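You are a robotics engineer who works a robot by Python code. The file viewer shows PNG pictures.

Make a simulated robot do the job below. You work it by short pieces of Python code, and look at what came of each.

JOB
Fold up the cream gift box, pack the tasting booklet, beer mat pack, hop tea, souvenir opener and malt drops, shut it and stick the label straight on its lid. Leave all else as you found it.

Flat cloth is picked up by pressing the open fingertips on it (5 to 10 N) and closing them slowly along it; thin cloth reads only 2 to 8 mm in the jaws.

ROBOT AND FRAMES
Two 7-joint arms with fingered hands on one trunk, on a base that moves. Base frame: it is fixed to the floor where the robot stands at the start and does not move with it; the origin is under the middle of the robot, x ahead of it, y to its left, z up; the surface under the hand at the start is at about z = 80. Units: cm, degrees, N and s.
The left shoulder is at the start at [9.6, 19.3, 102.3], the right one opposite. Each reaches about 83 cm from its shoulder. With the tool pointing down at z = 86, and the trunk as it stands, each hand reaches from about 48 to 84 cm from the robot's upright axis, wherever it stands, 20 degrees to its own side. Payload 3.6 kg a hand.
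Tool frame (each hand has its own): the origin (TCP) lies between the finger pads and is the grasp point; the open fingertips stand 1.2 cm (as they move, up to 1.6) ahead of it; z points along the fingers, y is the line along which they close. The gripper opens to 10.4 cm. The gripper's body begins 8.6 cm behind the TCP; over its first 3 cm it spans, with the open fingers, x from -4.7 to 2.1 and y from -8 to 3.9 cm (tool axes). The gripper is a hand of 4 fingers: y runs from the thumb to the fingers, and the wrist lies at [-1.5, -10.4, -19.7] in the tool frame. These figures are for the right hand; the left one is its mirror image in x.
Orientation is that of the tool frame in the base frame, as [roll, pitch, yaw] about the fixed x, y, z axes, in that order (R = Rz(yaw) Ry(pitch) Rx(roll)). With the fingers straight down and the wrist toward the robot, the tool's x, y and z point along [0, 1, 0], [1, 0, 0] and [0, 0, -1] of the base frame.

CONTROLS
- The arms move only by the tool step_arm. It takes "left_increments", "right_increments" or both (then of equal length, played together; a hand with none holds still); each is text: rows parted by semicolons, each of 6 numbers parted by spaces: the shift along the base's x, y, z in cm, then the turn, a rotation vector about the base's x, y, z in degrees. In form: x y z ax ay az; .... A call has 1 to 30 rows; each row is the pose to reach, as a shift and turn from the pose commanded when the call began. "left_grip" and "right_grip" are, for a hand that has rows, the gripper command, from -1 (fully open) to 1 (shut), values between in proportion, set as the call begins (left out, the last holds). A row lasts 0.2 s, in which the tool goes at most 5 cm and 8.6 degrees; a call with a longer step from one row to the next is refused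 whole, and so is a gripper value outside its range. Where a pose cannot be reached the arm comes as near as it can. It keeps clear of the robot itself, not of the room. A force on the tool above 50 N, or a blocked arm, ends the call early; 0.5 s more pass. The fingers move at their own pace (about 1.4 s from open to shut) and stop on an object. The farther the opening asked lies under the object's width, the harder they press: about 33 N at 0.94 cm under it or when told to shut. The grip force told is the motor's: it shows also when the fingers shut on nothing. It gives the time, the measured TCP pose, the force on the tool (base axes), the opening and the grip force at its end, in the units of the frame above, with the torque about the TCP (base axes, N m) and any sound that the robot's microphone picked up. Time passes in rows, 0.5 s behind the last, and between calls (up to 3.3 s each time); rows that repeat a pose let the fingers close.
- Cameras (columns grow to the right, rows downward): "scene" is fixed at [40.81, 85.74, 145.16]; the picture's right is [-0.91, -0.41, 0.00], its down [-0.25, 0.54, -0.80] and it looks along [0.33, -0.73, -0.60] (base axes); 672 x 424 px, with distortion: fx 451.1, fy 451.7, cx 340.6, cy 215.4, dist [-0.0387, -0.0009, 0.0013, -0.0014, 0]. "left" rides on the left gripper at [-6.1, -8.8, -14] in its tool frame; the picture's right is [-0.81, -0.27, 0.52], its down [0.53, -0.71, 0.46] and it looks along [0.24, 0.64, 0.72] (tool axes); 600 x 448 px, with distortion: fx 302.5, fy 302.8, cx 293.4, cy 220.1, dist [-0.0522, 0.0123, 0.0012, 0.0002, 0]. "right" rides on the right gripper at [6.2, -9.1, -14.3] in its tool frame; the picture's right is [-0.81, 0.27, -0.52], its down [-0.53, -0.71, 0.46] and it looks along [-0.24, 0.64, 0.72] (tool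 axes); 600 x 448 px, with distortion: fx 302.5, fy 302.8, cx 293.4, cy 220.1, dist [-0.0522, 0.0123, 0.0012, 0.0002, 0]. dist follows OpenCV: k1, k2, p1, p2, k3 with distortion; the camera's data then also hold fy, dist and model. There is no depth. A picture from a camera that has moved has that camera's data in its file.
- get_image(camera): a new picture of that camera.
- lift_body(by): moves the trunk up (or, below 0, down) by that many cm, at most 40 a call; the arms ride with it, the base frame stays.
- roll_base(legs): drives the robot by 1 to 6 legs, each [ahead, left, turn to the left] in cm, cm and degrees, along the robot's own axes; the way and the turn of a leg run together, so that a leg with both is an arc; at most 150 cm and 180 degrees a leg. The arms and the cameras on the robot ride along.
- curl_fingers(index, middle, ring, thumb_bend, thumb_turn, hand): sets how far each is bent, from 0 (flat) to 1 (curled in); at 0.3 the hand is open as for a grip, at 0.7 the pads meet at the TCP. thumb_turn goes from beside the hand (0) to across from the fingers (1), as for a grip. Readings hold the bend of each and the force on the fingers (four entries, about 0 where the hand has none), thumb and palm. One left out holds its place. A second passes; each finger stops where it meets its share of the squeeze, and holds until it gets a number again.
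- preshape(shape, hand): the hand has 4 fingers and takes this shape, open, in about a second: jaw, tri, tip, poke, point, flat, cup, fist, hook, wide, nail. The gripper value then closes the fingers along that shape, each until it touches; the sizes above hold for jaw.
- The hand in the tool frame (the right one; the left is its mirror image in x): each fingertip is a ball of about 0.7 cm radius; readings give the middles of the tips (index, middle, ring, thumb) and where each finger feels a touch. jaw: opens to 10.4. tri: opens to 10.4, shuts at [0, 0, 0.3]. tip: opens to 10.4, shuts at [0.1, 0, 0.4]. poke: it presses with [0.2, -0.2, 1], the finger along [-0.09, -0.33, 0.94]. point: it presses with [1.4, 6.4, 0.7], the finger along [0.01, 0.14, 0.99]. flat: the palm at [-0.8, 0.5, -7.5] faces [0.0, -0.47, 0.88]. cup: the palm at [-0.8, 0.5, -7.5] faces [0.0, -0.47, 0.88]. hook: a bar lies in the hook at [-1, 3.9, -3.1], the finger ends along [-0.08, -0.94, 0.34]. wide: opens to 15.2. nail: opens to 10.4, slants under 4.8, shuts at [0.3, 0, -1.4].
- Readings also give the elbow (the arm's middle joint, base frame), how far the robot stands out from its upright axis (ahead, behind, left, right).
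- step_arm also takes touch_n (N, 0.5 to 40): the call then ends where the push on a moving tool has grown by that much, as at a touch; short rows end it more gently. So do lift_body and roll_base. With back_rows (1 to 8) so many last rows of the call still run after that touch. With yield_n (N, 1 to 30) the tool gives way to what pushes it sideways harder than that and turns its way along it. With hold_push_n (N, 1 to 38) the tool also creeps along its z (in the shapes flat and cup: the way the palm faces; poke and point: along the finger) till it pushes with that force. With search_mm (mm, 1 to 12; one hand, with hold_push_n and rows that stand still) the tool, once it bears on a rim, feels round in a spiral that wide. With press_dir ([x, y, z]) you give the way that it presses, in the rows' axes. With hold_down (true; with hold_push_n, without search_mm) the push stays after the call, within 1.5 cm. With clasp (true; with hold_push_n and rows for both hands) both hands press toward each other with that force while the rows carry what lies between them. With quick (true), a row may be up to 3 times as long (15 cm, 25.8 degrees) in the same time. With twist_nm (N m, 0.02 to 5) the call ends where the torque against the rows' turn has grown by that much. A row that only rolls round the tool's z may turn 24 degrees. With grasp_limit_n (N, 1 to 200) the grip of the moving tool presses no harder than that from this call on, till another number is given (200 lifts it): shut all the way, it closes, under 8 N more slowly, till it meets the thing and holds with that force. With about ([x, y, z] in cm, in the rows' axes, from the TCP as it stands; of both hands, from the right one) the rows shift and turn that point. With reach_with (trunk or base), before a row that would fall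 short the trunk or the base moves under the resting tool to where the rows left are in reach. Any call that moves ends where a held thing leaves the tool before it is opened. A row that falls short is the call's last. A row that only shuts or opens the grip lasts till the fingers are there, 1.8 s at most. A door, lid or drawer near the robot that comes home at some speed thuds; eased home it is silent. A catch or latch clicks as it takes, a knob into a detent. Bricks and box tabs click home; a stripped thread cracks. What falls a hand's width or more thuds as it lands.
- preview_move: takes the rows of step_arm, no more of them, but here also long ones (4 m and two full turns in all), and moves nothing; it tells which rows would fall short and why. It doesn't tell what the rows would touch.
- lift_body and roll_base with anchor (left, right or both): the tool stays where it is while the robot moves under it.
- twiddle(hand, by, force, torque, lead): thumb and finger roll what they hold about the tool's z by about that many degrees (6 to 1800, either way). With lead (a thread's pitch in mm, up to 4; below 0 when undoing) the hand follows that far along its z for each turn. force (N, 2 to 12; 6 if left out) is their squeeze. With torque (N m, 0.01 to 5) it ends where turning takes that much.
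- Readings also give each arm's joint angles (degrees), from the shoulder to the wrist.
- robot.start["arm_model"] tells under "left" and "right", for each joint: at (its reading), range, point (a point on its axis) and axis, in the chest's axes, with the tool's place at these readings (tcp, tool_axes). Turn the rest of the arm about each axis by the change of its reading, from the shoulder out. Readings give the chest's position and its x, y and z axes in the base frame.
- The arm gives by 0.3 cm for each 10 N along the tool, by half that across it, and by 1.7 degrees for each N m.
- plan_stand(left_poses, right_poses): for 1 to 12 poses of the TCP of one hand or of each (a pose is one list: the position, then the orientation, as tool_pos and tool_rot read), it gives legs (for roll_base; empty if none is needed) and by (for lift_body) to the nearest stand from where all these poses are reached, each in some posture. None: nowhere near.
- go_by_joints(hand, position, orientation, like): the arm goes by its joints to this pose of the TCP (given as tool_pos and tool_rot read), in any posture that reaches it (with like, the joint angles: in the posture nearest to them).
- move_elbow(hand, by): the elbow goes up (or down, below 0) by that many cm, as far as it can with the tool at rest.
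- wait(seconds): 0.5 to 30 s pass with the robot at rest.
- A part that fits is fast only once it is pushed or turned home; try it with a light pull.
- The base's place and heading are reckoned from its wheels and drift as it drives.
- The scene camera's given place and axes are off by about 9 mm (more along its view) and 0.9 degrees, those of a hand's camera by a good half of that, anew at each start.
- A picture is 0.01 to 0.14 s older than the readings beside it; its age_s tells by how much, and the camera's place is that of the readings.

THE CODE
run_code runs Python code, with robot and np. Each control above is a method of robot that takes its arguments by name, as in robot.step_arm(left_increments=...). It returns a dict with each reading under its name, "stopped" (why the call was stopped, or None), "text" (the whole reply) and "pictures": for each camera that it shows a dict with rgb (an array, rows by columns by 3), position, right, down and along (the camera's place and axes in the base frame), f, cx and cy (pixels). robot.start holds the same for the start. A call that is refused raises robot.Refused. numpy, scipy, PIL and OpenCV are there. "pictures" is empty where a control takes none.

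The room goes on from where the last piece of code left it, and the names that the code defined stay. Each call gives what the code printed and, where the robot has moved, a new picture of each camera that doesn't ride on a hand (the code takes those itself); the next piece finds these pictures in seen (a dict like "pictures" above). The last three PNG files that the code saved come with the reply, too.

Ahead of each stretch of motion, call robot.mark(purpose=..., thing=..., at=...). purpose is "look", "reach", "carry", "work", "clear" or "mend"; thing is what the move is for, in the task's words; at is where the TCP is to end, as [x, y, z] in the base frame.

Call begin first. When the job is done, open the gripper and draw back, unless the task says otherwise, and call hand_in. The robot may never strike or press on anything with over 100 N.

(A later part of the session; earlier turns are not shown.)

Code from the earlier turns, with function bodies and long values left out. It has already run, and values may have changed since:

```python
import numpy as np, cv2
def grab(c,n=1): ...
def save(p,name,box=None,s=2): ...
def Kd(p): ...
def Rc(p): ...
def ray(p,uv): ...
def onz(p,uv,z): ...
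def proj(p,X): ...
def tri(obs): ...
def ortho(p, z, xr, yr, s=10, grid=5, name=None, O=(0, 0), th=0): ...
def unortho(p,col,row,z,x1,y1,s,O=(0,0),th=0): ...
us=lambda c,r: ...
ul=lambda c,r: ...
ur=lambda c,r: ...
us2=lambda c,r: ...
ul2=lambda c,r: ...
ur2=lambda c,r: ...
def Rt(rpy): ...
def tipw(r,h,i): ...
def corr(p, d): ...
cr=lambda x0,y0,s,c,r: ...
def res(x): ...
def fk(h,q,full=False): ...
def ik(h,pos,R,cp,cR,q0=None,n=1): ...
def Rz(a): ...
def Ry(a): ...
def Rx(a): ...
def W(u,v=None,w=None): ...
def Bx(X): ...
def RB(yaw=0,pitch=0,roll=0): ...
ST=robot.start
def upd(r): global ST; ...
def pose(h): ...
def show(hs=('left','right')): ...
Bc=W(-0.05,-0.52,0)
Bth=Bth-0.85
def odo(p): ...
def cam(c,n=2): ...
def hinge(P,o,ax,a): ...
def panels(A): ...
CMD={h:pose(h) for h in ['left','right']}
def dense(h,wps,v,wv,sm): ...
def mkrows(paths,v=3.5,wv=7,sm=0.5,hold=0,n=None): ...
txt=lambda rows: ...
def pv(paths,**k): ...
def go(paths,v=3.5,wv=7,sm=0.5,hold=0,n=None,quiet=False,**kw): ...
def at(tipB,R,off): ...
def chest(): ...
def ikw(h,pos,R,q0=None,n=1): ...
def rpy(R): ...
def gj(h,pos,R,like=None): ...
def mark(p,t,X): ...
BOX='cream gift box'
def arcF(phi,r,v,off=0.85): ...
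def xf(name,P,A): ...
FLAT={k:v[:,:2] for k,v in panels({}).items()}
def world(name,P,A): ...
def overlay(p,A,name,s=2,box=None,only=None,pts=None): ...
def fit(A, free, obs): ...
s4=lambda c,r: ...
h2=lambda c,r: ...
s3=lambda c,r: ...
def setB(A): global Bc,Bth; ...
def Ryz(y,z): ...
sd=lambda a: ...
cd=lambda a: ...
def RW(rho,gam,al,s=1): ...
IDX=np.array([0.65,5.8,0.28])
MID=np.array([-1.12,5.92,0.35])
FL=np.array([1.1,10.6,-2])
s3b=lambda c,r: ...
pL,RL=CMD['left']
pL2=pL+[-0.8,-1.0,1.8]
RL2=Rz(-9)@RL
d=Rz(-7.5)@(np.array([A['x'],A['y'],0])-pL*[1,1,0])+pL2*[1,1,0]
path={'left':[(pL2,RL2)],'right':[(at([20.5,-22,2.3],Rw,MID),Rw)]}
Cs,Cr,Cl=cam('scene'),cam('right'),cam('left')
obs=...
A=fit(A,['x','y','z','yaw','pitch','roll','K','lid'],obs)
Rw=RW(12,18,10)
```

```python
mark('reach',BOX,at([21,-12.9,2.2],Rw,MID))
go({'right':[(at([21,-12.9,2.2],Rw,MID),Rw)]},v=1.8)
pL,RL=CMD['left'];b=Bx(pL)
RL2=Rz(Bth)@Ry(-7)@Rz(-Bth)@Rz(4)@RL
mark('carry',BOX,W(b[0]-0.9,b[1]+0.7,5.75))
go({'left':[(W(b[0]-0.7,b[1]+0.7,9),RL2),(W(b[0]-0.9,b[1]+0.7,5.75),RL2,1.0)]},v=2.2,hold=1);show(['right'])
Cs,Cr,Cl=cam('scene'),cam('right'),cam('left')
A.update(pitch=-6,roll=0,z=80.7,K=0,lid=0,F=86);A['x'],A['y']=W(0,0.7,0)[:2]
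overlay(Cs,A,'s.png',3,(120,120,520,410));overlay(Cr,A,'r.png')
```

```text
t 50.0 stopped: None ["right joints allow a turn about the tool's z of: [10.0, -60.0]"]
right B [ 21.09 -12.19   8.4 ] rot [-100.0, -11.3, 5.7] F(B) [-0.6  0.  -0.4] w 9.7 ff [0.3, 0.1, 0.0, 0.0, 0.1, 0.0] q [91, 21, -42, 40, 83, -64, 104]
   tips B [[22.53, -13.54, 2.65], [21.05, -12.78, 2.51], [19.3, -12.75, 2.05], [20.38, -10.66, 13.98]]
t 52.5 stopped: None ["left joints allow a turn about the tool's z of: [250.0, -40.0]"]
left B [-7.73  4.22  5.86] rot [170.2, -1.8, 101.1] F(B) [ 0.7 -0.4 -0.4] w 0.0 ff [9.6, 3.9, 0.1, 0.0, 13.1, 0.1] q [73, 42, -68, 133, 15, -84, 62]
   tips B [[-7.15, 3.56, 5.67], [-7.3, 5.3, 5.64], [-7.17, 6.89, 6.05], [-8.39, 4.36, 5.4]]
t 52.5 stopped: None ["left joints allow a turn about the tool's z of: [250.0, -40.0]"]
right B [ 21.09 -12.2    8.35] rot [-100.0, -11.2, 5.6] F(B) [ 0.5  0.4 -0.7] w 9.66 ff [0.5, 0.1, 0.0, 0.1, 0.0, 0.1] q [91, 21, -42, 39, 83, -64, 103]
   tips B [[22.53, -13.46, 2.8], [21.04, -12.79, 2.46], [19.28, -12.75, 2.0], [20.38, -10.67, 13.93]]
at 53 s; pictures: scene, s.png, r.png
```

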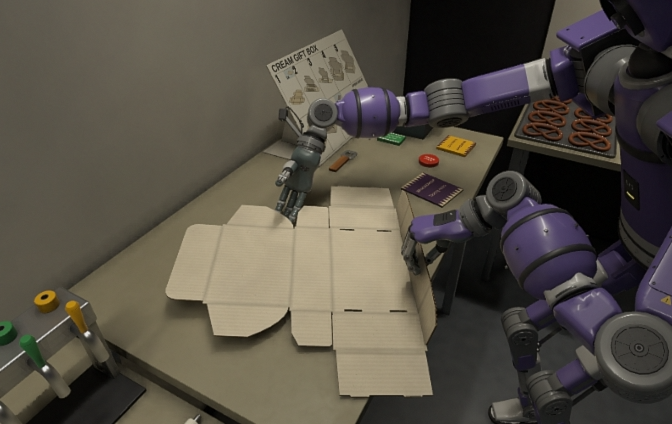

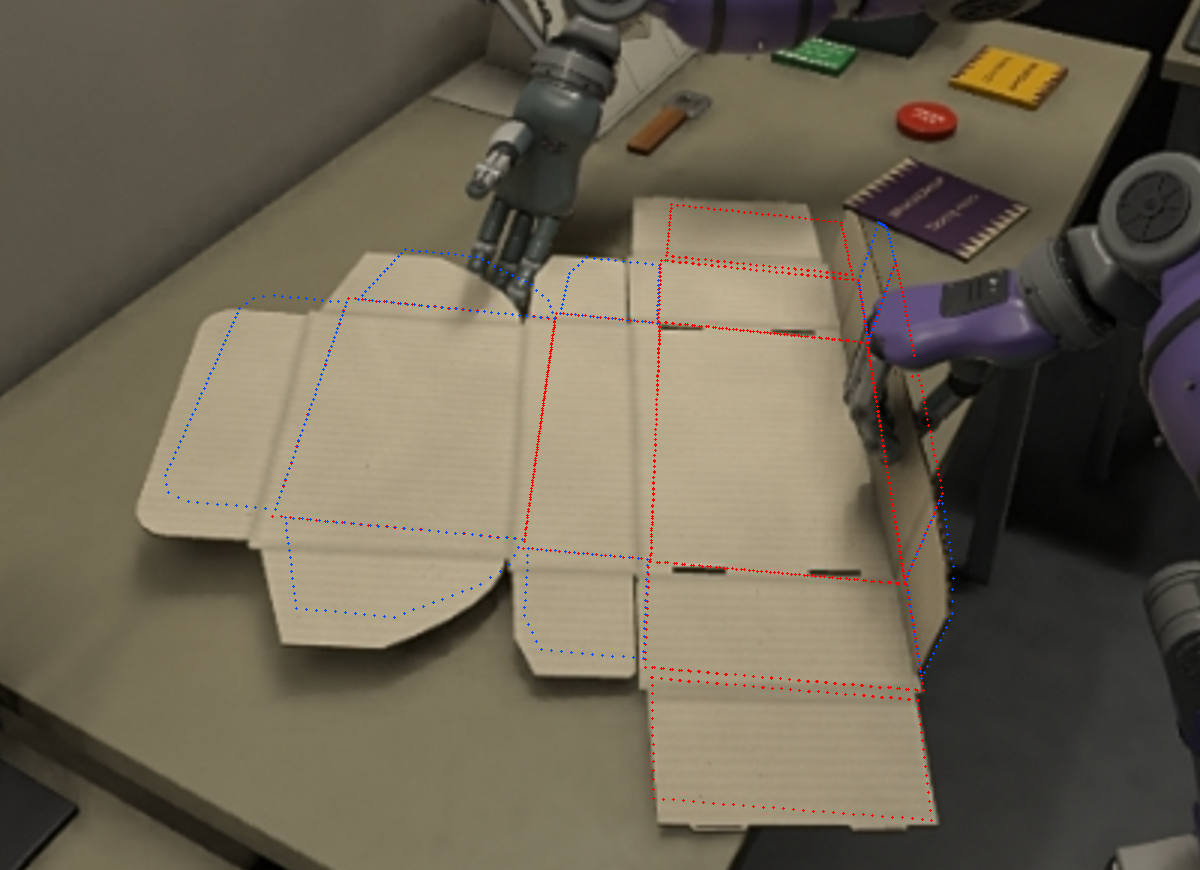

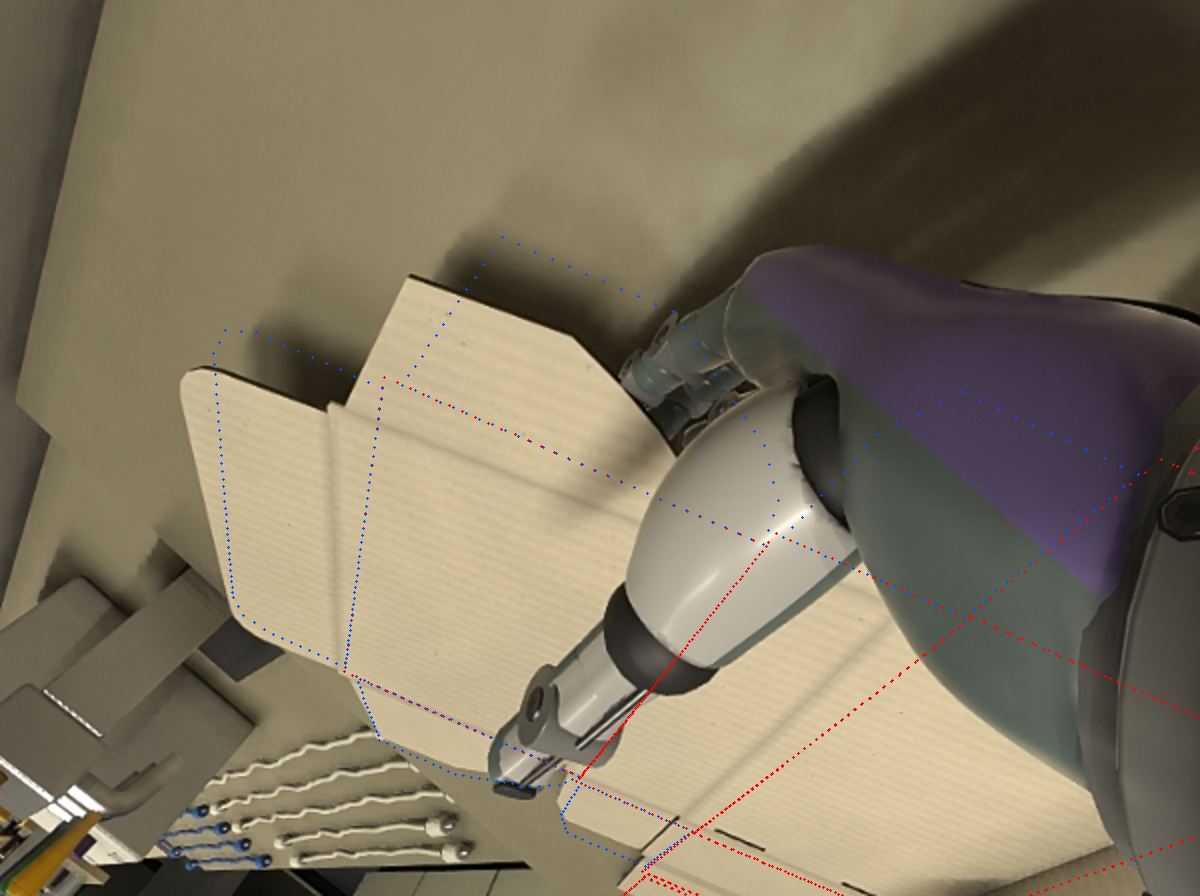

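```python
obs=[(Cs,'base',(4.2,11.48),s3b(699,570)),(Cs,'base',(-4.2,11.48),s3b(834,573)),(Cs,'base',(4.2,-11.48),s3b(680,326)),(Cs,'base',(-4.2,-11.48),s3b(793,331)),
(Cs,'bL',(7.35,28.35),s3b(658,823)),(Cs,'bL',(-7.35,28.35),s3b(938,823)),(Cs,'bR',(7.35,-28.35),s3b(635,198)),(Cs,'bR',(-7.35,-28.35),s3b(808,205)),(Cs,'eKL',(14,19.33),s3b(535,675)),(Cs,'wL',(28.2,17.95),s3b(282,643)),(Cs,'wL',(22.6,17.95),s3b(386,646)),(Cs,'lid',(31.25,11.1),s3b(250,546)),(Cs,'lid',(15.8,11.1),s3b(507,560)),(Cs,'wR',(28.2,-17.95),s3b(366,253)),(Cs,'lid',(15.8,-11.1),s3b(523,320)),
(Cr,'wR',(28.2,-17.95),h2(410,278)),(Cr,'wR',(22.6,-17.95),h2(571,336)),(Cr,'lid',(31.25,-11.1),h2(329,404)),(Cr,'base',(8,11.95),h2(679,818)),(Cr,'base',(4.2,11.48),h2(740,839)),(Cs,'eFL',(-14.1,19.33),s3b(950,612))]
A=fit(A,['x','y','z','yaw','pitch','roll','K','lid','F'],obs)
setB(A);show()
print(Bx(world('wR',[(22.6,-17.95),(28.2,-17.95),(18,-15),(23,-14)],A)).round(1),Bx(world('base',FLAT['base'],A)).round(1))
```

```text
{'x': 63.32, 'y': 19.77, 'z': 80.95, 'yaw': 25.36, 'pitch': -2.49, 'roll': -2.47, 'K': 7.31, 'lid': -4.84, 'F': 81.24} res [-0.2  0.9 -0.4 -0.1  0.3  1.3 -0.3  0.2 -0.4  0.8 -1.2 -0.4 -0.2  0.4
 -0.4 -0.9  0.2 -0.6  0.9  0.4 -0.4  0.4  1.1  0.7  1.3 -1.1  0.7  1.
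  1.   0.4 -0.8 -2.4  0.7 -0.1 -0.8  0.6  0.5  0.3 -0.2  1.8 -0.1  0.7]
t 52.5 stopped: None ["left joints allow a turn about the tool's z of: [250.0, -40.0]"]
left B [-8.95  3.79  5.86] rot [170.2, -1.8, 101.1] F(B) [ 0.7 -0.4 -0.4] w 0.0 ff [9.6, 3.9, 0.1, 0.0, 13.1, 0.1] q [73, 42, -68, 133, 15, -84, 62]
   tips B [[-8.41, 3.09, 5.67], [-8.46, 4.84, 5.64], [-8.22, 6.42, 6.05], [-9.59, 3.97, 5.4]]
right B [ 18.82 -14.34   8.35] rot [-100.0, -11.2, 5.6] F(B) [ 0.5  0.4 -0.7] w 9.66 ff [0.5, 0.1, 0.0, 0.1, 0.0, 0.1] q [91, 21, -42, 39, 83, -64, 103]
   tips B [[20.19, -15.69, 2.8], [18.73, -14.93, 2.46], [16.99, -14.79, 2.0], [18.21, -12.78, 13.93]]
[[ 22.4 -17.9   4.3]
 [ 28.  -17.9   4.8]
 [ 17.8 -14.9   3.8]
 [ 22.8 -13.9   4.2]] [[ -8.  -11.9   1.4]
 [ -7.9  11.9   0.4]
 [  8.   11.9   1.1]
 [  7.9 -11.9   2.1]]
at 53 s; pictures: none, as the robot has not moved
```

```python
Rw=RW(24,20,10)
path={'right':[(at([21.3,-13.4,2.4],Rw,MID),Rw)]}
pv(path,v=0.9,wv=3)
mark('reach',BOX,path['right'][-1][0])
go(path,v=0.9,wv=3)
pL,RL=CMD['left']
Rf=RB(-90,8)
mark('reach',BOX,at([-1,7.5,1],Rf,FL))
go({'left':[(pL+[0,0,-0.3],RL)]},hold=2,left_grip=0.3)
path={'left':[(pL+[0,0,4.5],RL),(W(-7,8,13),RB(-30,10)),(at([-1,8,6],Rf,FL),Rf)]}
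pv(path)
Cs=cam('scene');overlay(Cs,A,'s.png',3,(120,120,520,410))
```

```text
{'right': 6} every row is in reach
right fingertips at the last pose, as now bent (base frame): [[89.7, 17.1, 83.2], [88.3, 16.9, 82.3], [86.8, 16.2, 81.6], [84.4, 18.3, 93.4]]
t 54.8 stopped: None ["right joints allow a turn about the tool's z of: [10.0, -50.0]"]
right B [ 20.17 -12.3    8.35] rot [-101.1, -23.3, 9.9] F(B) [ 0.4 -1.3 -0.6] w 10.13 ff [0.7, 0.0, 0.0, 0.1, 0.0, 0.0] q [90, 19, -42, 41, 80, -56, 95]
   tips B [[22.46, -13.43, 4.0], [21.27, -13.33, 2.63], [19.65, -13.36, 1.83], [18.38, -10.38, 13.55]]
t 55.9 stopped: None ["left joints allow a turn about the tool's z of: [250.0, -40.0]"]
left B [-9.03  3.79  5.52] rot [170.4, -1.8, 101.0] F(B) [-0.8  0.6 -0.3] w 2.67 ff [0.1, 0.0, 0.0, 0.0, 0.0, 0.0] q [72, 42, -68, 133, 14, -83, 62]
   tips B [[-6.93, 2.63, 5.5], [-6.83, 4.45, 5.41], [-6.65, 5.97, 5.89], [-11.17, 4.38, 4.84]]
{'left': 14} every row is in reach
left fingertips at the last pose, as now bent (base frame): [[54.1, 32.9, 82.3], [55.6, 34.0, 82.2], [56.8, 34.9, 82.6], [52.6, 37.5, 81.7]]
at 56 s; pictures: scene, s.png
```

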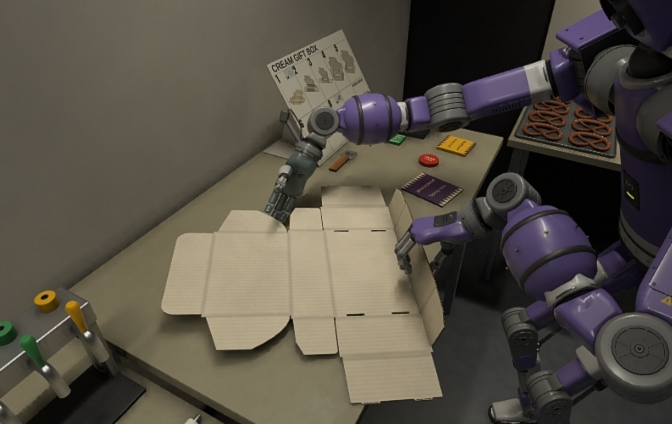

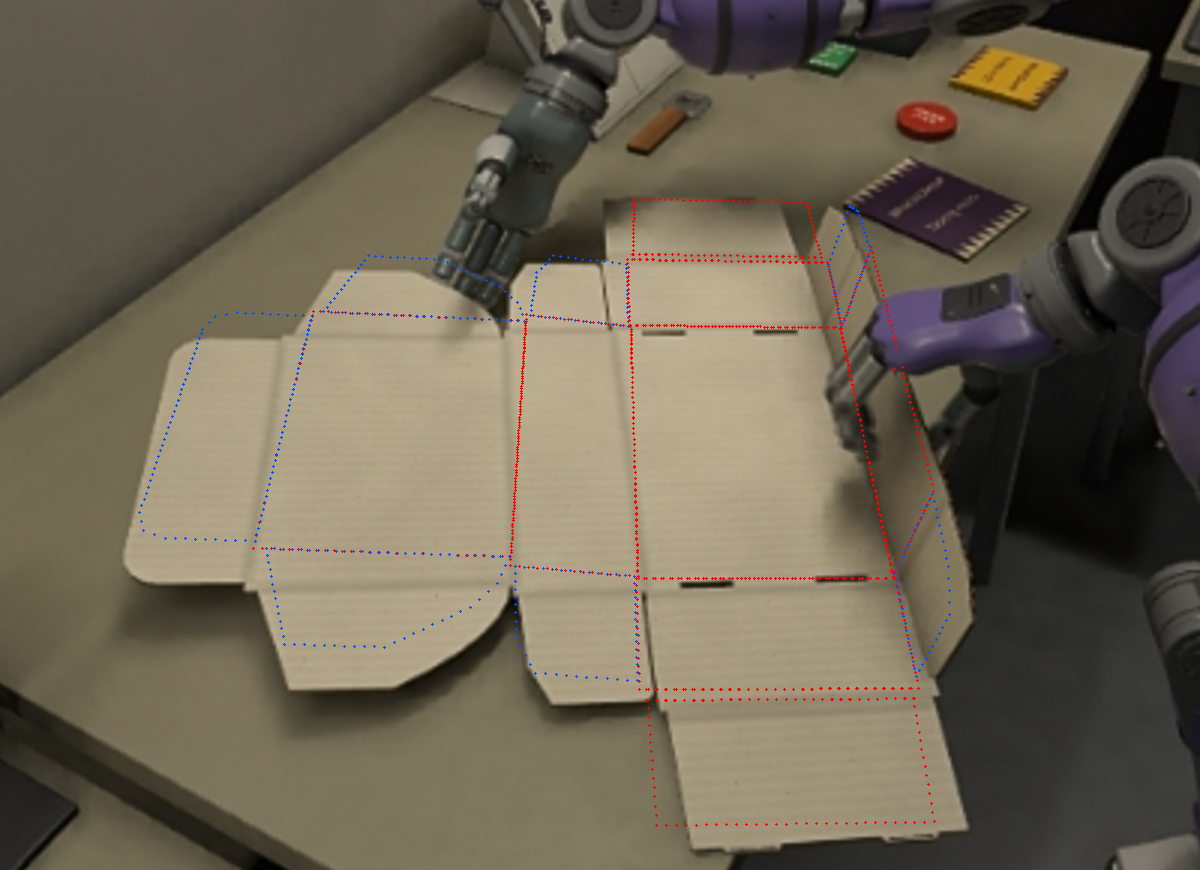

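```python
Cr=cam('right')
obs=[(Cs,'base',(4.2,11.48),s3b(706,584)),(Cs,'base',(-4.2,11.48),s3b(841,578)),(Cs,'base',(4.2,-11.48),s3b(663,333)),(Cs,'base',(-4.2,-11.48),s3b(775,332)),
(Cs,'bL',(7.35,28.35),s3b(693,849)),(Cs,'bL',(-7.35,28.35),s3b(968,829)),(Cs,'bR',(7.35,-28.35),s3b(604,200)),(Cs,'bR',(-7.35,-28.35),s3b(780,202)),(Cs,'eKL',(14,19.33),s3b(552,703)),(Cs,'wL',(28.2,17.95),s3b(290,688)),(Cs,'wL',(22.6,17.95),s3b(397,686)),(Cs,'lid',(31.25,11.1),s3b(245,588)),(Cs,'lid',(15.8,11.1),s3b(512,587)),(Cs,'wR',(28.2,-17.95),s3b(335,271)),(Cs,'lid',(15.8,-11.1),s3b(503,335)),
(Cs,'eFL',(-14.1,19.33),s3b(973,620)),(Cs,'eFR',(-14.1,-19.33),s3b(834,206))]
A=fit(A,['x','y','z','yaw','pitch','roll','K','F'],obs)
setB(A);show()
overlay(Cr,A,'r.png');overlay(cam('left'),A,'l.png')
print(Bx(world('wR',[(22.6,-17.95),(28.2,-17.95),(18,-15),(23,-14)],A)).round(1),Bx(world('base',FLAT['base'],A)).round(1))
```

```text
{'x': 63.24, 'y': 21.12, 'z': 81.57, 'yaw': 29.87, 'pitch': -3.86, 'roll': -3.24, 'K': 5.58, 'F': 79.21} res [ 0.2  0.5  0.   0.5  0.2  0.6  0.1  0.3 -0.6  0.5 -0.2  0.3 -0.4  0.1
 -1.1 -0.7  0.  -0.8 -0.2  0.2 -1.  -0.6  0.5  0.3  0.9 -2.2  0.3  0.8
  0.9 -0.7  0.8 -0.1 -1.3 -0.5]
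t 55.9 stopped: None ["left joints allow a turn about the tool's z of: [250.0, -40.0]"]
left B [-9.31  3.27  5.52] rot [170.4, -1.8, 101.0] F(B) [-0.8  0.7 -0.3] w 2.67 ff [0.1, 0.0, 0.0, 0.0, 0.0, 0.0] q [72, 42, -68, 133, 14, -83, 62]
   tips B [[-7.32, 1.96, 5.5], [-7.07, 3.76, 5.41], [-6.77, 5.27, 5.89], [-11.41, 4.03, 4.84]]
right B [ 18.53 -15.06   8.34] rot [-101.0, -23.2, 9.7] F(B) [ 0.5 -0.6 -0.5] w 10.09 ff [0.5, 0.1, 0.1, 0.0, 0.0, 0.0] q [90, 19, -42, 41, 80, -56, 95]
   tips B [[20.83, -16.6, 3.68], [19.54, -16.16, 2.62], [17.92, -16.05, 1.82], [16.9, -13.01, 13.55]]
[[ 22.4 -17.9   5.2]
 [ 28.  -17.9   5.7]
 [ 17.8 -14.9   4.7]
 [ 22.8 -13.9   5.1]] [[ -8.  -11.9   2. ]
 [ -7.9  11.9   0.7]
 [  8.   11.9   1.7]
 [  7.9 -11.9   3.1]]
at 56 s; pictures: r.png, l.png
```

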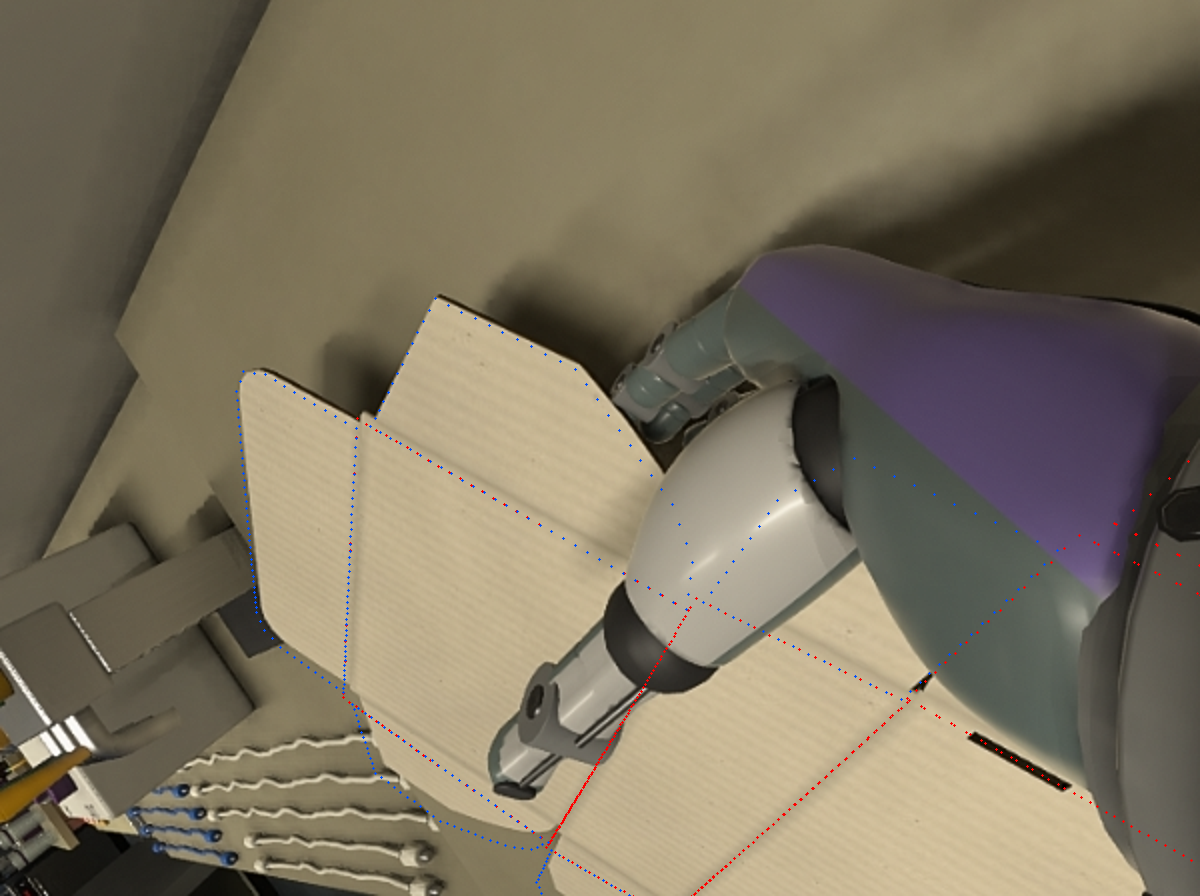

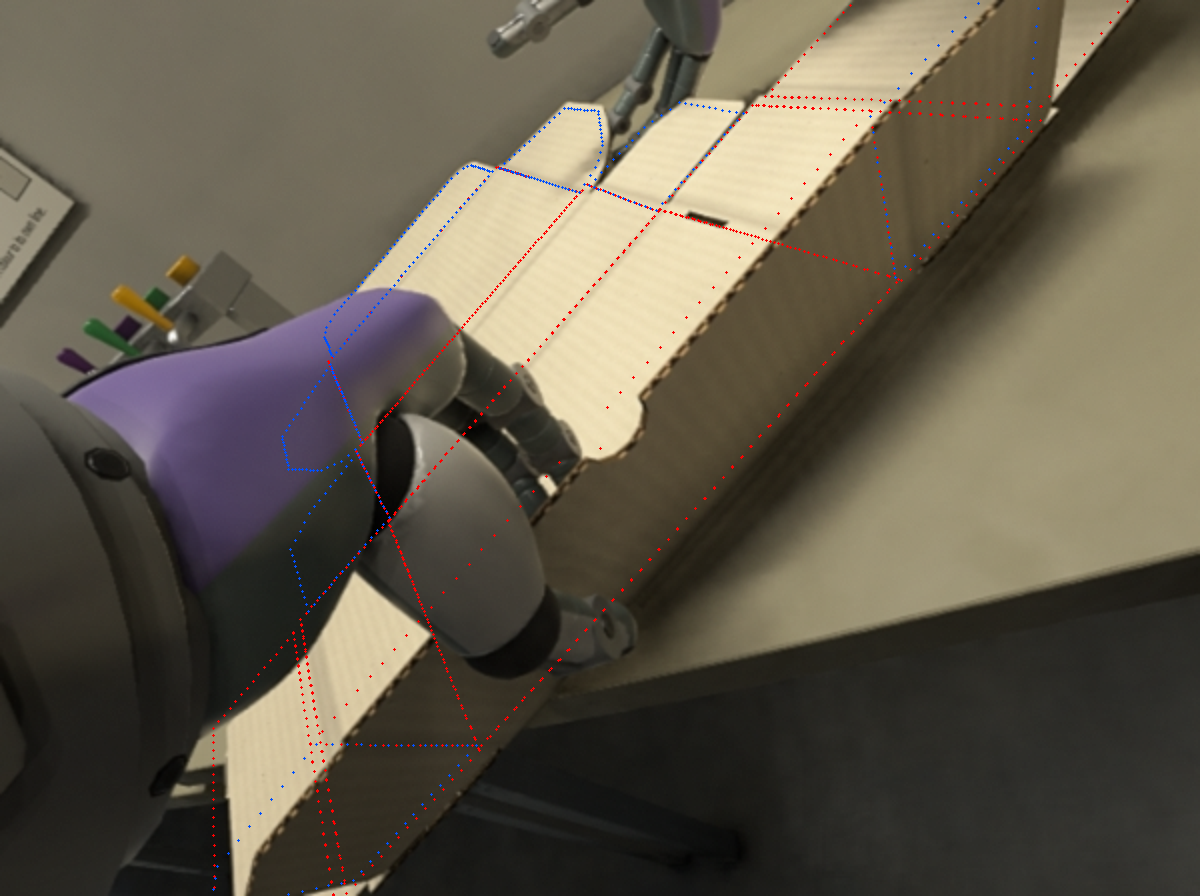

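```python
pL,RL=CMD['left'];Rf=RB(-88,8)
path={'left':[(pL+[-0.4,-0.2,4.5],RL),(W(-7,9,13),RB(-35,10)),(at([-0.8,7.8,7.5],Rf,FL),Rf)]}
mark('reach',BOX,at([-0.8,7.5,1],Rf,FL))
pv(path)
go(path,left_grip=-0.3)
upd(robot.preshape(shape='flat',hand='left'));show();print(ST['left_fingertips'],ST['left_bend'])
Cs=cam('scene');overlay(Cs,A,'s.png',3,(120,120,520,410))
```

```text
{'left': 13} every row is in reach
left fingertips at the last pose, as now bent (base frame): [[53.2, 33.1, 83.8], [54.7, 34.2, 83.8], [55.9, 35.0, 84.2], [51.0, 37.8, 83.2]]
t 59.3 stopped: None ["left joints allow a turn about the tool's z of: [120.0, -210.0]"]
left B [-2.17 18.05  4.17] rot [171.6, 0.1, 31.9] F(B) [ 0.2  0.7 -0.9] w 6.72 ff [0.0, 0.0, 0.0, 0.0, 0.1, 0.0] q [82, 55, -59, 83, 112, -67, -71]
   tips B [[-2.58, 13.96, 4.3], [-0.97, 13.93, 4.37], [0.65, 14.08, 4.79], [-2.35, 22.01, 3.18]]
t 60.2 stopped: None []
left B [-2.18 18.04  4.16] rot [171.9, 0.0, 32.1] F(B) [-1.2 -0.3  0.3] w 9.59 ff [0.0, 0.0, 0.0, 0.0, 0.1, 0.0] q [82, 55, -60, 83, 112, -67, -70]
   tips B [[-2.89, 9.0, 7.67], [-0.66, 8.14, 7.16], [1.33, 9.39, 7.12], [-6.59, 13.26, 9.38]]
right B [ 18.53 -15.05   8.33] rot [-101.0, -23.2, 9.7] F(B) [ 0.7 -0.4 -0.9] w 10.12 ff [0.4, 0.0, 0.0, 0.1, 0.0, 0.0] q [90, 19, -42, 41, 80, -56, 96]
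   tips B [[20.77, -16.37, 3.95], [19.55, -16.15, 2.61], [17.92, -16.05, 1.81], [16.91, -13.0, 13.54]]
[[-1.06, 9.41, -2.21], [1.13, 10.28, -1.57], [3.17, 9.11, -1.69], [-4.59, 5.29, -4.52]] [0.02, 0.02, 0.06, 0.34, 0.2]
at 60 s; pictures: scene, s.png
```

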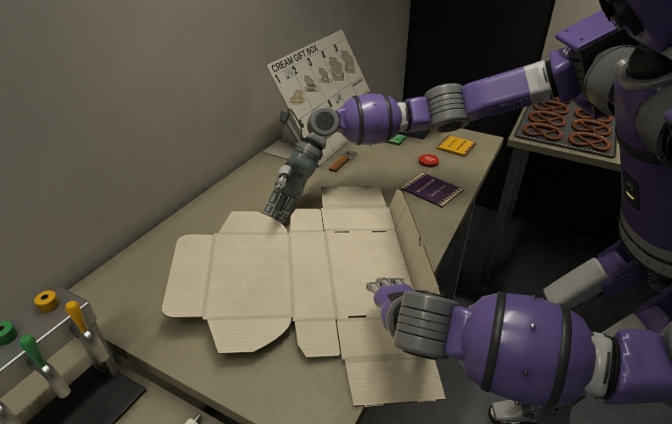

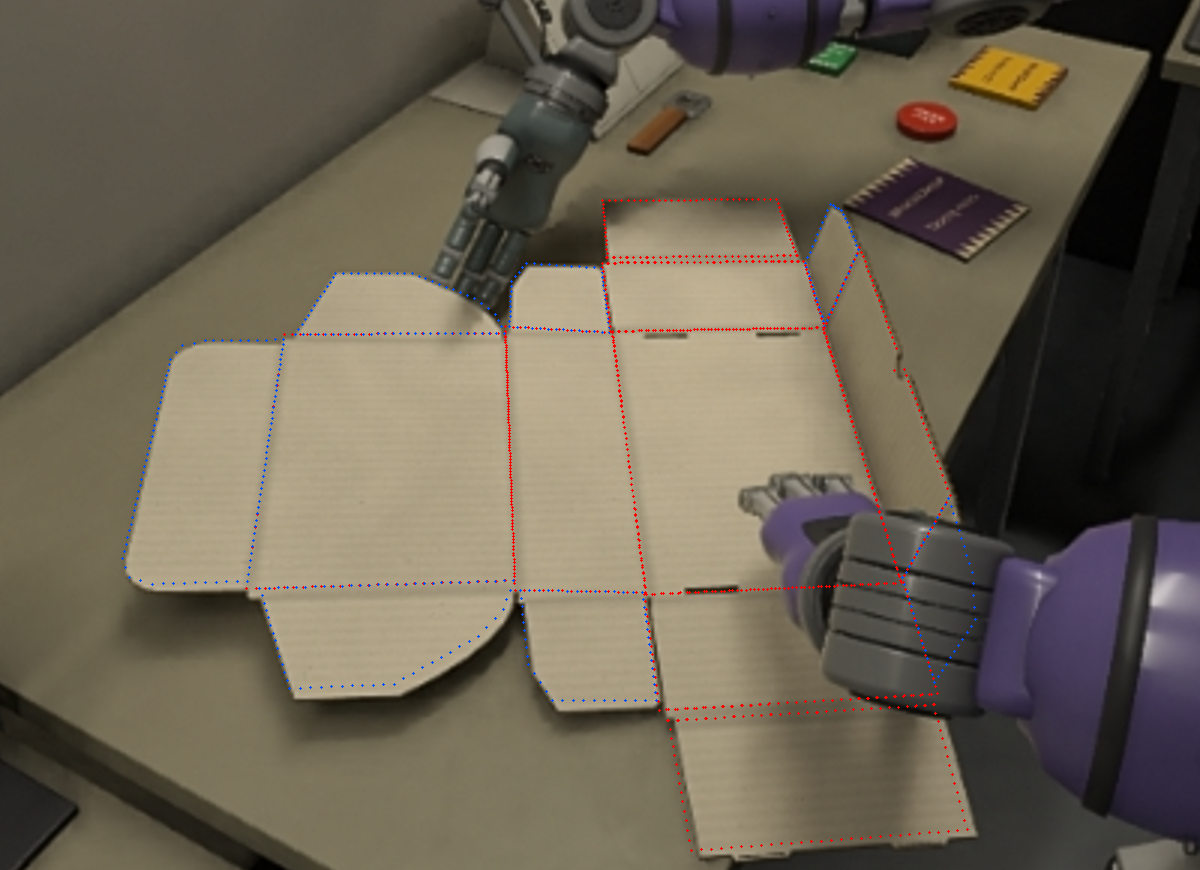

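```python
FLm=np.array(ST['left_fingertips'][1])
Rf=RB(-88,8,-2)
mark('work',BOX,at([-0.5,7.0,1.0],Rf,FLm))
go({'left':[(at([-0.5,7.0,3],Rf,FLm),Rf),(at([-0.5,7.0,1.1],Rf,FLm),Rf,0.7)]},v=1.5,quiet=True)
go({'left':[CMD['left']]},hold=4,hold_push_n=18,hold_down=True,press_dir=[0,0,-1]);show(['right']);print(ST['left_bend'])
Cs,Cr,Cl=cam('scene'),cam('right'),cam('left')
A.update(pitch=0,roll=0,z=79.8,K=15,F=82)
overlay(Cs,A,'s.png',3,(120,120,520,410));overlay(Cr,A,'r.png');overlay(Cl,A,'l.png')
```

```text
left off by 1.25 2.0
t 63.4 stopped: None ["left joints allow a turn about the tool's z of: [100.0, -220.0]"]
left B [-2.   16.68 -3.07] rot [170.1, 1.5, 31.4] F(B) [-0.7  0.4  9.7] w 9.59 ff [1.1, 6.0, 2.5, 0.1, 0.0, 0.1] q [76, 48, -59, 72, 112, -66, -80]
   tips B [[-2.8, 7.57, 1.12], [-0.46, 6.47, 1.05], [1.6, 7.53, 0.98], [-5.83, 11.8, 2.66]]
t 63.4 stopped: None ["left joints allow a turn about the tool's z of: [100.0, -220.0]"]
right B [ 18.47 -15.07   8.32] rot [-101.0, -23.2, 9.7] F(B) [-0.6 -0.  -2.7] w 10.14 ff [1.8, 0.0, 0.0, 0.0, 0.0, 0.0] q [90, 19, -42, 41, 80, -56, 96]
   tips B [[20.6, -16.48, 3.79], [19.49, -16.18, 2.6], [17.86, -16.07, 1.8], [16.85, -13.02, 13.53]]
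[0.0, 0.0, 0.0, 0.32, 0.0]
at 63 s; pictures: scene, s.png, r.png, l.png
```

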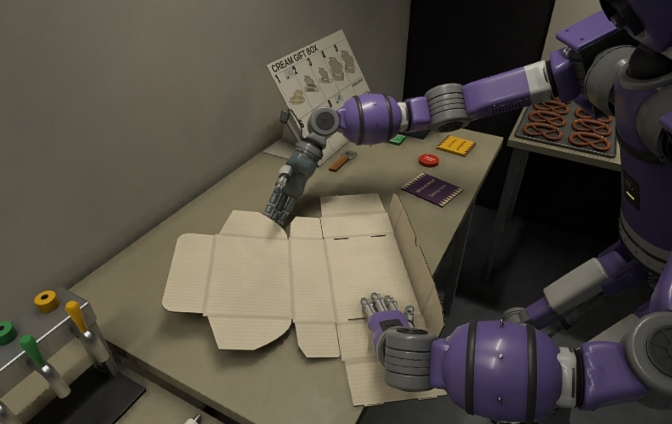

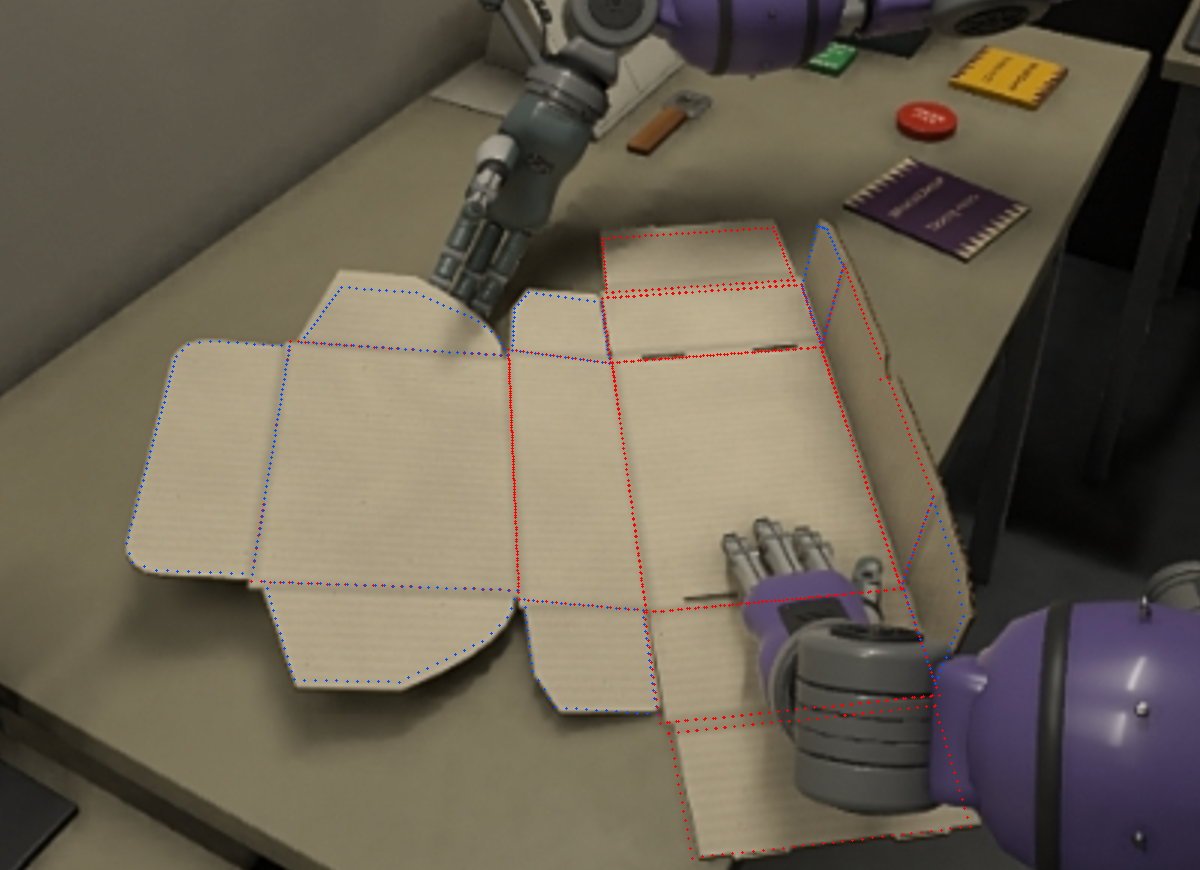

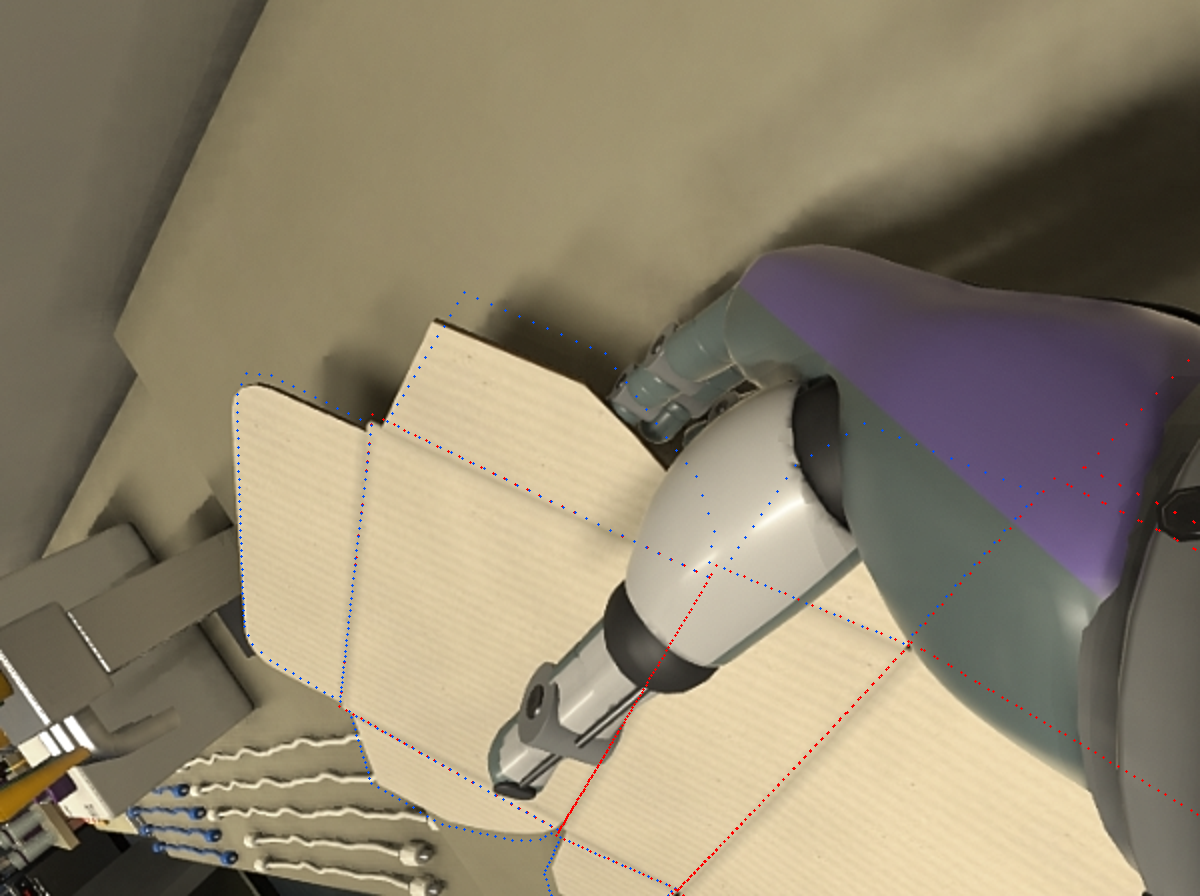

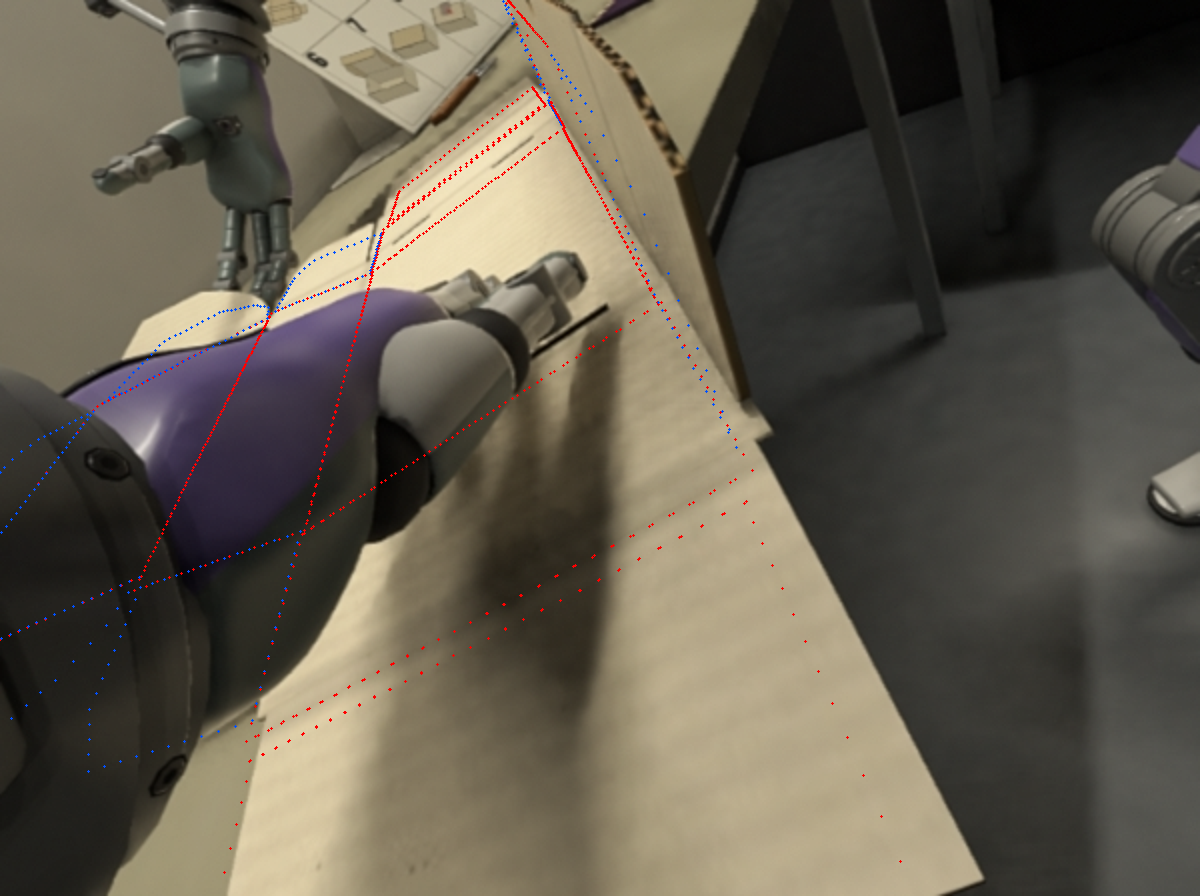

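```python
obs=[(Cs,'base',(4.2,-11.48),s3b(663,356)),(Cs,'base',(-4.2,-11.48),s3b(775,348)),(Cs,'bL',(7.35,28.35),s3b(700,857)),(Cs,'eKL',(14,19.33),s3b(561,713)),(Cs,'wL',(28.2,17.95),s3b(297,687)),(Cs,'wL',(22.6,17.95),s3b(404,688)),(Cs,'lid',(31.25,11.1),s3b(249,585)),(Cs,'lid',(15.8,11.1),s3b(516,600)),(Cs,'wR',(28.2,-17.95),s3b(340,270)),(Cs,'eFR',(-14.1,-19.33),s3b(827,219)),(Cs,'F',(-15.8,-1),s3b(884,356)),(Cs,'bR',(7.35,-28.35),s3b(600,231)),(Cs,'bR',(-7.35,-28.35),s3b(776,220)),
(Cr,'wR',(28.2,-17.95),h2(434,322)),(Cr,'lid',(31.25,-11.1),h2(371,421)),(Cl,'bL',(-7.35,28.35),h2(983,876)),(Cl,'sL',(-8.05,20),h2(773,433))]
A=fit(A,['x','y','z','yaw','roll','K','F','lid','wR'],obs);setB(A)
mark('work',BOX,pose('left')[0])
go({'left':[pose('left')]},hold=3,hold_push_n=20,hold_down=True,press_dir=[0,0,-1])
TIPS=np.array([[0.65,5.8,0.28],[-1.12,5.92,0.35],[-2.83,5.89,0.03]])
def poseK(th,r,v,R,off=0.85):
    e=np.array([cd(th),0,sd(th)]);n=np.array([-sd(th),0,cd(th)])
    rel=(TIPS-MID)@(Rz(-Bth)@R).T
    tip=np.array([7.95,v,0.1])+r*e-n*(off+(rel@n).max())
    return (at(tip,R,MID),R)
plan=[(24,12.6,-14.6,32,22,10),(32,12.4,-13.4,38,20,10),(45,12.2,-13.2,48,17,12),(60,12,-13.2,60,12,15),(75,11.9,-13.2,72,8,18),(90,11.8,-13.2,80,5,20)]
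path={'right':[poseK(th,r,v,RW(rho,g,al)) for th,r,v,rho,g,al in plan]}
show(['right']);print([Bx(p+R@MID).round(1) for p,R in path['right']])
pv(path,v=1.3,wv=5)
```

```text
{'x': 63.25, 'y': 20.52, 'z': 79.96, 'yaw': 31.05, 'roll': -0.55, 'K': 5.78, 'F': 79.5, 'lid': 8.54, 'wR': 18.13} res [-0.1  0.1 -0.7 -0.4  2.8 -2.1  1.5  0.3  3.4 -0.9  2.3  0.5  4.  -0.5
  2.9  0.2  1.1 -0.5 -3.  -0.3  1.  -1.9 -0.5  0.4 -2.3 -0.2 -0.9 -1.3
  0.4 -0.8  0.4  0.4 -1.8  1. ]
left off by 0.37 1.7
t 64.7 stopped: None ["left joints allow a turn about the tool's z of: [100.0, -40.0]"]
left B [-1.25 17.3  -3.42] rot [168.5, 1.0, 31.4] F(B) [-1.8  2.2 18.1] w 0.03 ff [2.6, 10.1, 4.3, 0.1, 0.0, 0.0] q [76, 47, -58, 70, 114, -66, -82]
   tips B [[-2.27, 8.32, 1.02], [-0.13, 7.09, 0.97], [2.03, 8.14, 0.96], [-5.23, 12.66, 2.41]]
t 64.7 stopped: None ["left joints allow a turn about the tool's z of: [100.0, -40.0]"]
right B [ 18.49 -14.99   8.33] rot [-101.1, -23.3, 9.8] F(B) [-0.3 -1.3 -2.4] w 10.14 ff [2.1, 0.1, 0.1, 0.0, 0.0, 0.1] q [90, 19, -42, 41, 80, -56, 96]
   tips B [[20.66, -16.35, 3.97], [19.49, -16.13, 2.61], [17.87, -15.99, 1.81], [16.91, -12.9, 13.53]]
[array([ 20. , -14.6,   4.1]), array([ 19.1, -13.4,   5.7]), array([ 17.3, -13.2,   8. ]), array([ 14.8, -13.2,  10. ]), array([ 12. , -13.2,  11.3]), array([  9.1, -13.2,  11.9])]
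{'right': 17} every row is in reach
right fingertips at the last pose, as now bent (base frame): [[76.9, 14.4, 93.4], [77.8, 14.0, 91.8], [78.1, 13.1, 90.3], [67.1, 9.6, 94.3]]
at 65 s; pictures: scene
```

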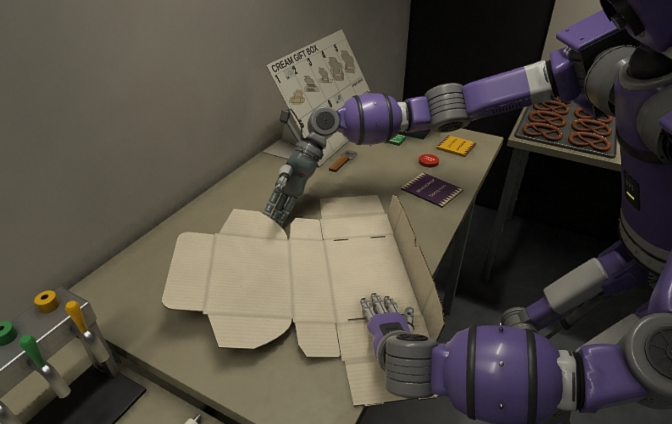

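```python
R_=RW(18,22,10)
wp=[(at([20.5,-13.0,2.9],R_,IDX),R_,0.8)]
plan=[(24,11.7,-12.4,30,20,10),(35,11.6,-12.3,40,16,10),(48,11.5,-12.3,50,12,12),(62,11.5,-12.3,60,8,15),(76,11.4,-12.3,71,4,18),(90,11.4,-12.3,80,2,20)]
wp+=[poseK(th,r,v,RW(rho,g,al)) for th,r,v,rho,g,al in plan]
print([Bx(p[0]+p[1]@MID).round(1) for p in wp])
pv({'right':wp},v=1.3,wv=5)
mark('work',BOX,wp[-1][0])
go({'right':wp[:3]},v=1.1,wv=4);show(['left'])
Cs,Cr=cam('scene'),cam('right')
A.update(K=27,lid=10,wR=12,roll=0,z=79.8)
overlay(Cs,A,'s.png',3,(120,120,520,410));overlay(Cr,A,'r.png')
```

```text
[array([ 19. , -12.4,   2.3]), array([ 19.1, -12.4,   3.8]), array([ 18.1, -12.3,   5.8]), array([ 16.4, -12.3,   7.9]), array([ 14.2, -12.3,   9.8]), array([ 11.7, -12.3,  10.9]), array([  9.1, -12.3,  11.5])]
{'right': 21} every row is in reach
right fingertips at the last pose, as now bent (base frame): [[76.4, 15.1, 93.0], [77.3, 14.8, 91.4], [77.6, 13.9, 89.9], [66.9, 9.9, 94.1]]
t 67.8 stopped: None ["right joints allow a turn about the tool's z of: [40.0, -80.0]"]
right B [ 15.33 -11.01  11.22] rot [-102.9, -39.5, 23.1] F(B) [ 2.1 -2.4 -3.8] w 10.12 ff [3.9, 0.1, 0.1, 0.1, 0.0, 0.0] q [82, 24, -41, 61, 78, -52, 87]
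   tips B [[18.92, -12.2, 7.74], [18.05, -12.27, 6.12], [16.71, -12.56, 4.93], [12.0, -8.98, 15.55]]
t 67.8 stopped: None ["right joints allow a turn about the tool's z of: [40.0, -80.0]"]
left B [-1.06 17.1  -3.34] rot [167.8, 0.9, 31.7] F(B) [-0.2  1.9 21.3] w 9.62 ff [1.4, 14.2, 4.6, 0.1, 0.0, 0.0] q [75, 47, -58, 70, 114, -65, -83]
   tips B [[-2.08, 8.32, 1.02], [0.18, 7.16, 0.85], [2.38, 8.17, 0.94], [-5.03, 12.51, 2.54]]
at 68 s; pictures: scene, s.png, r.png
```

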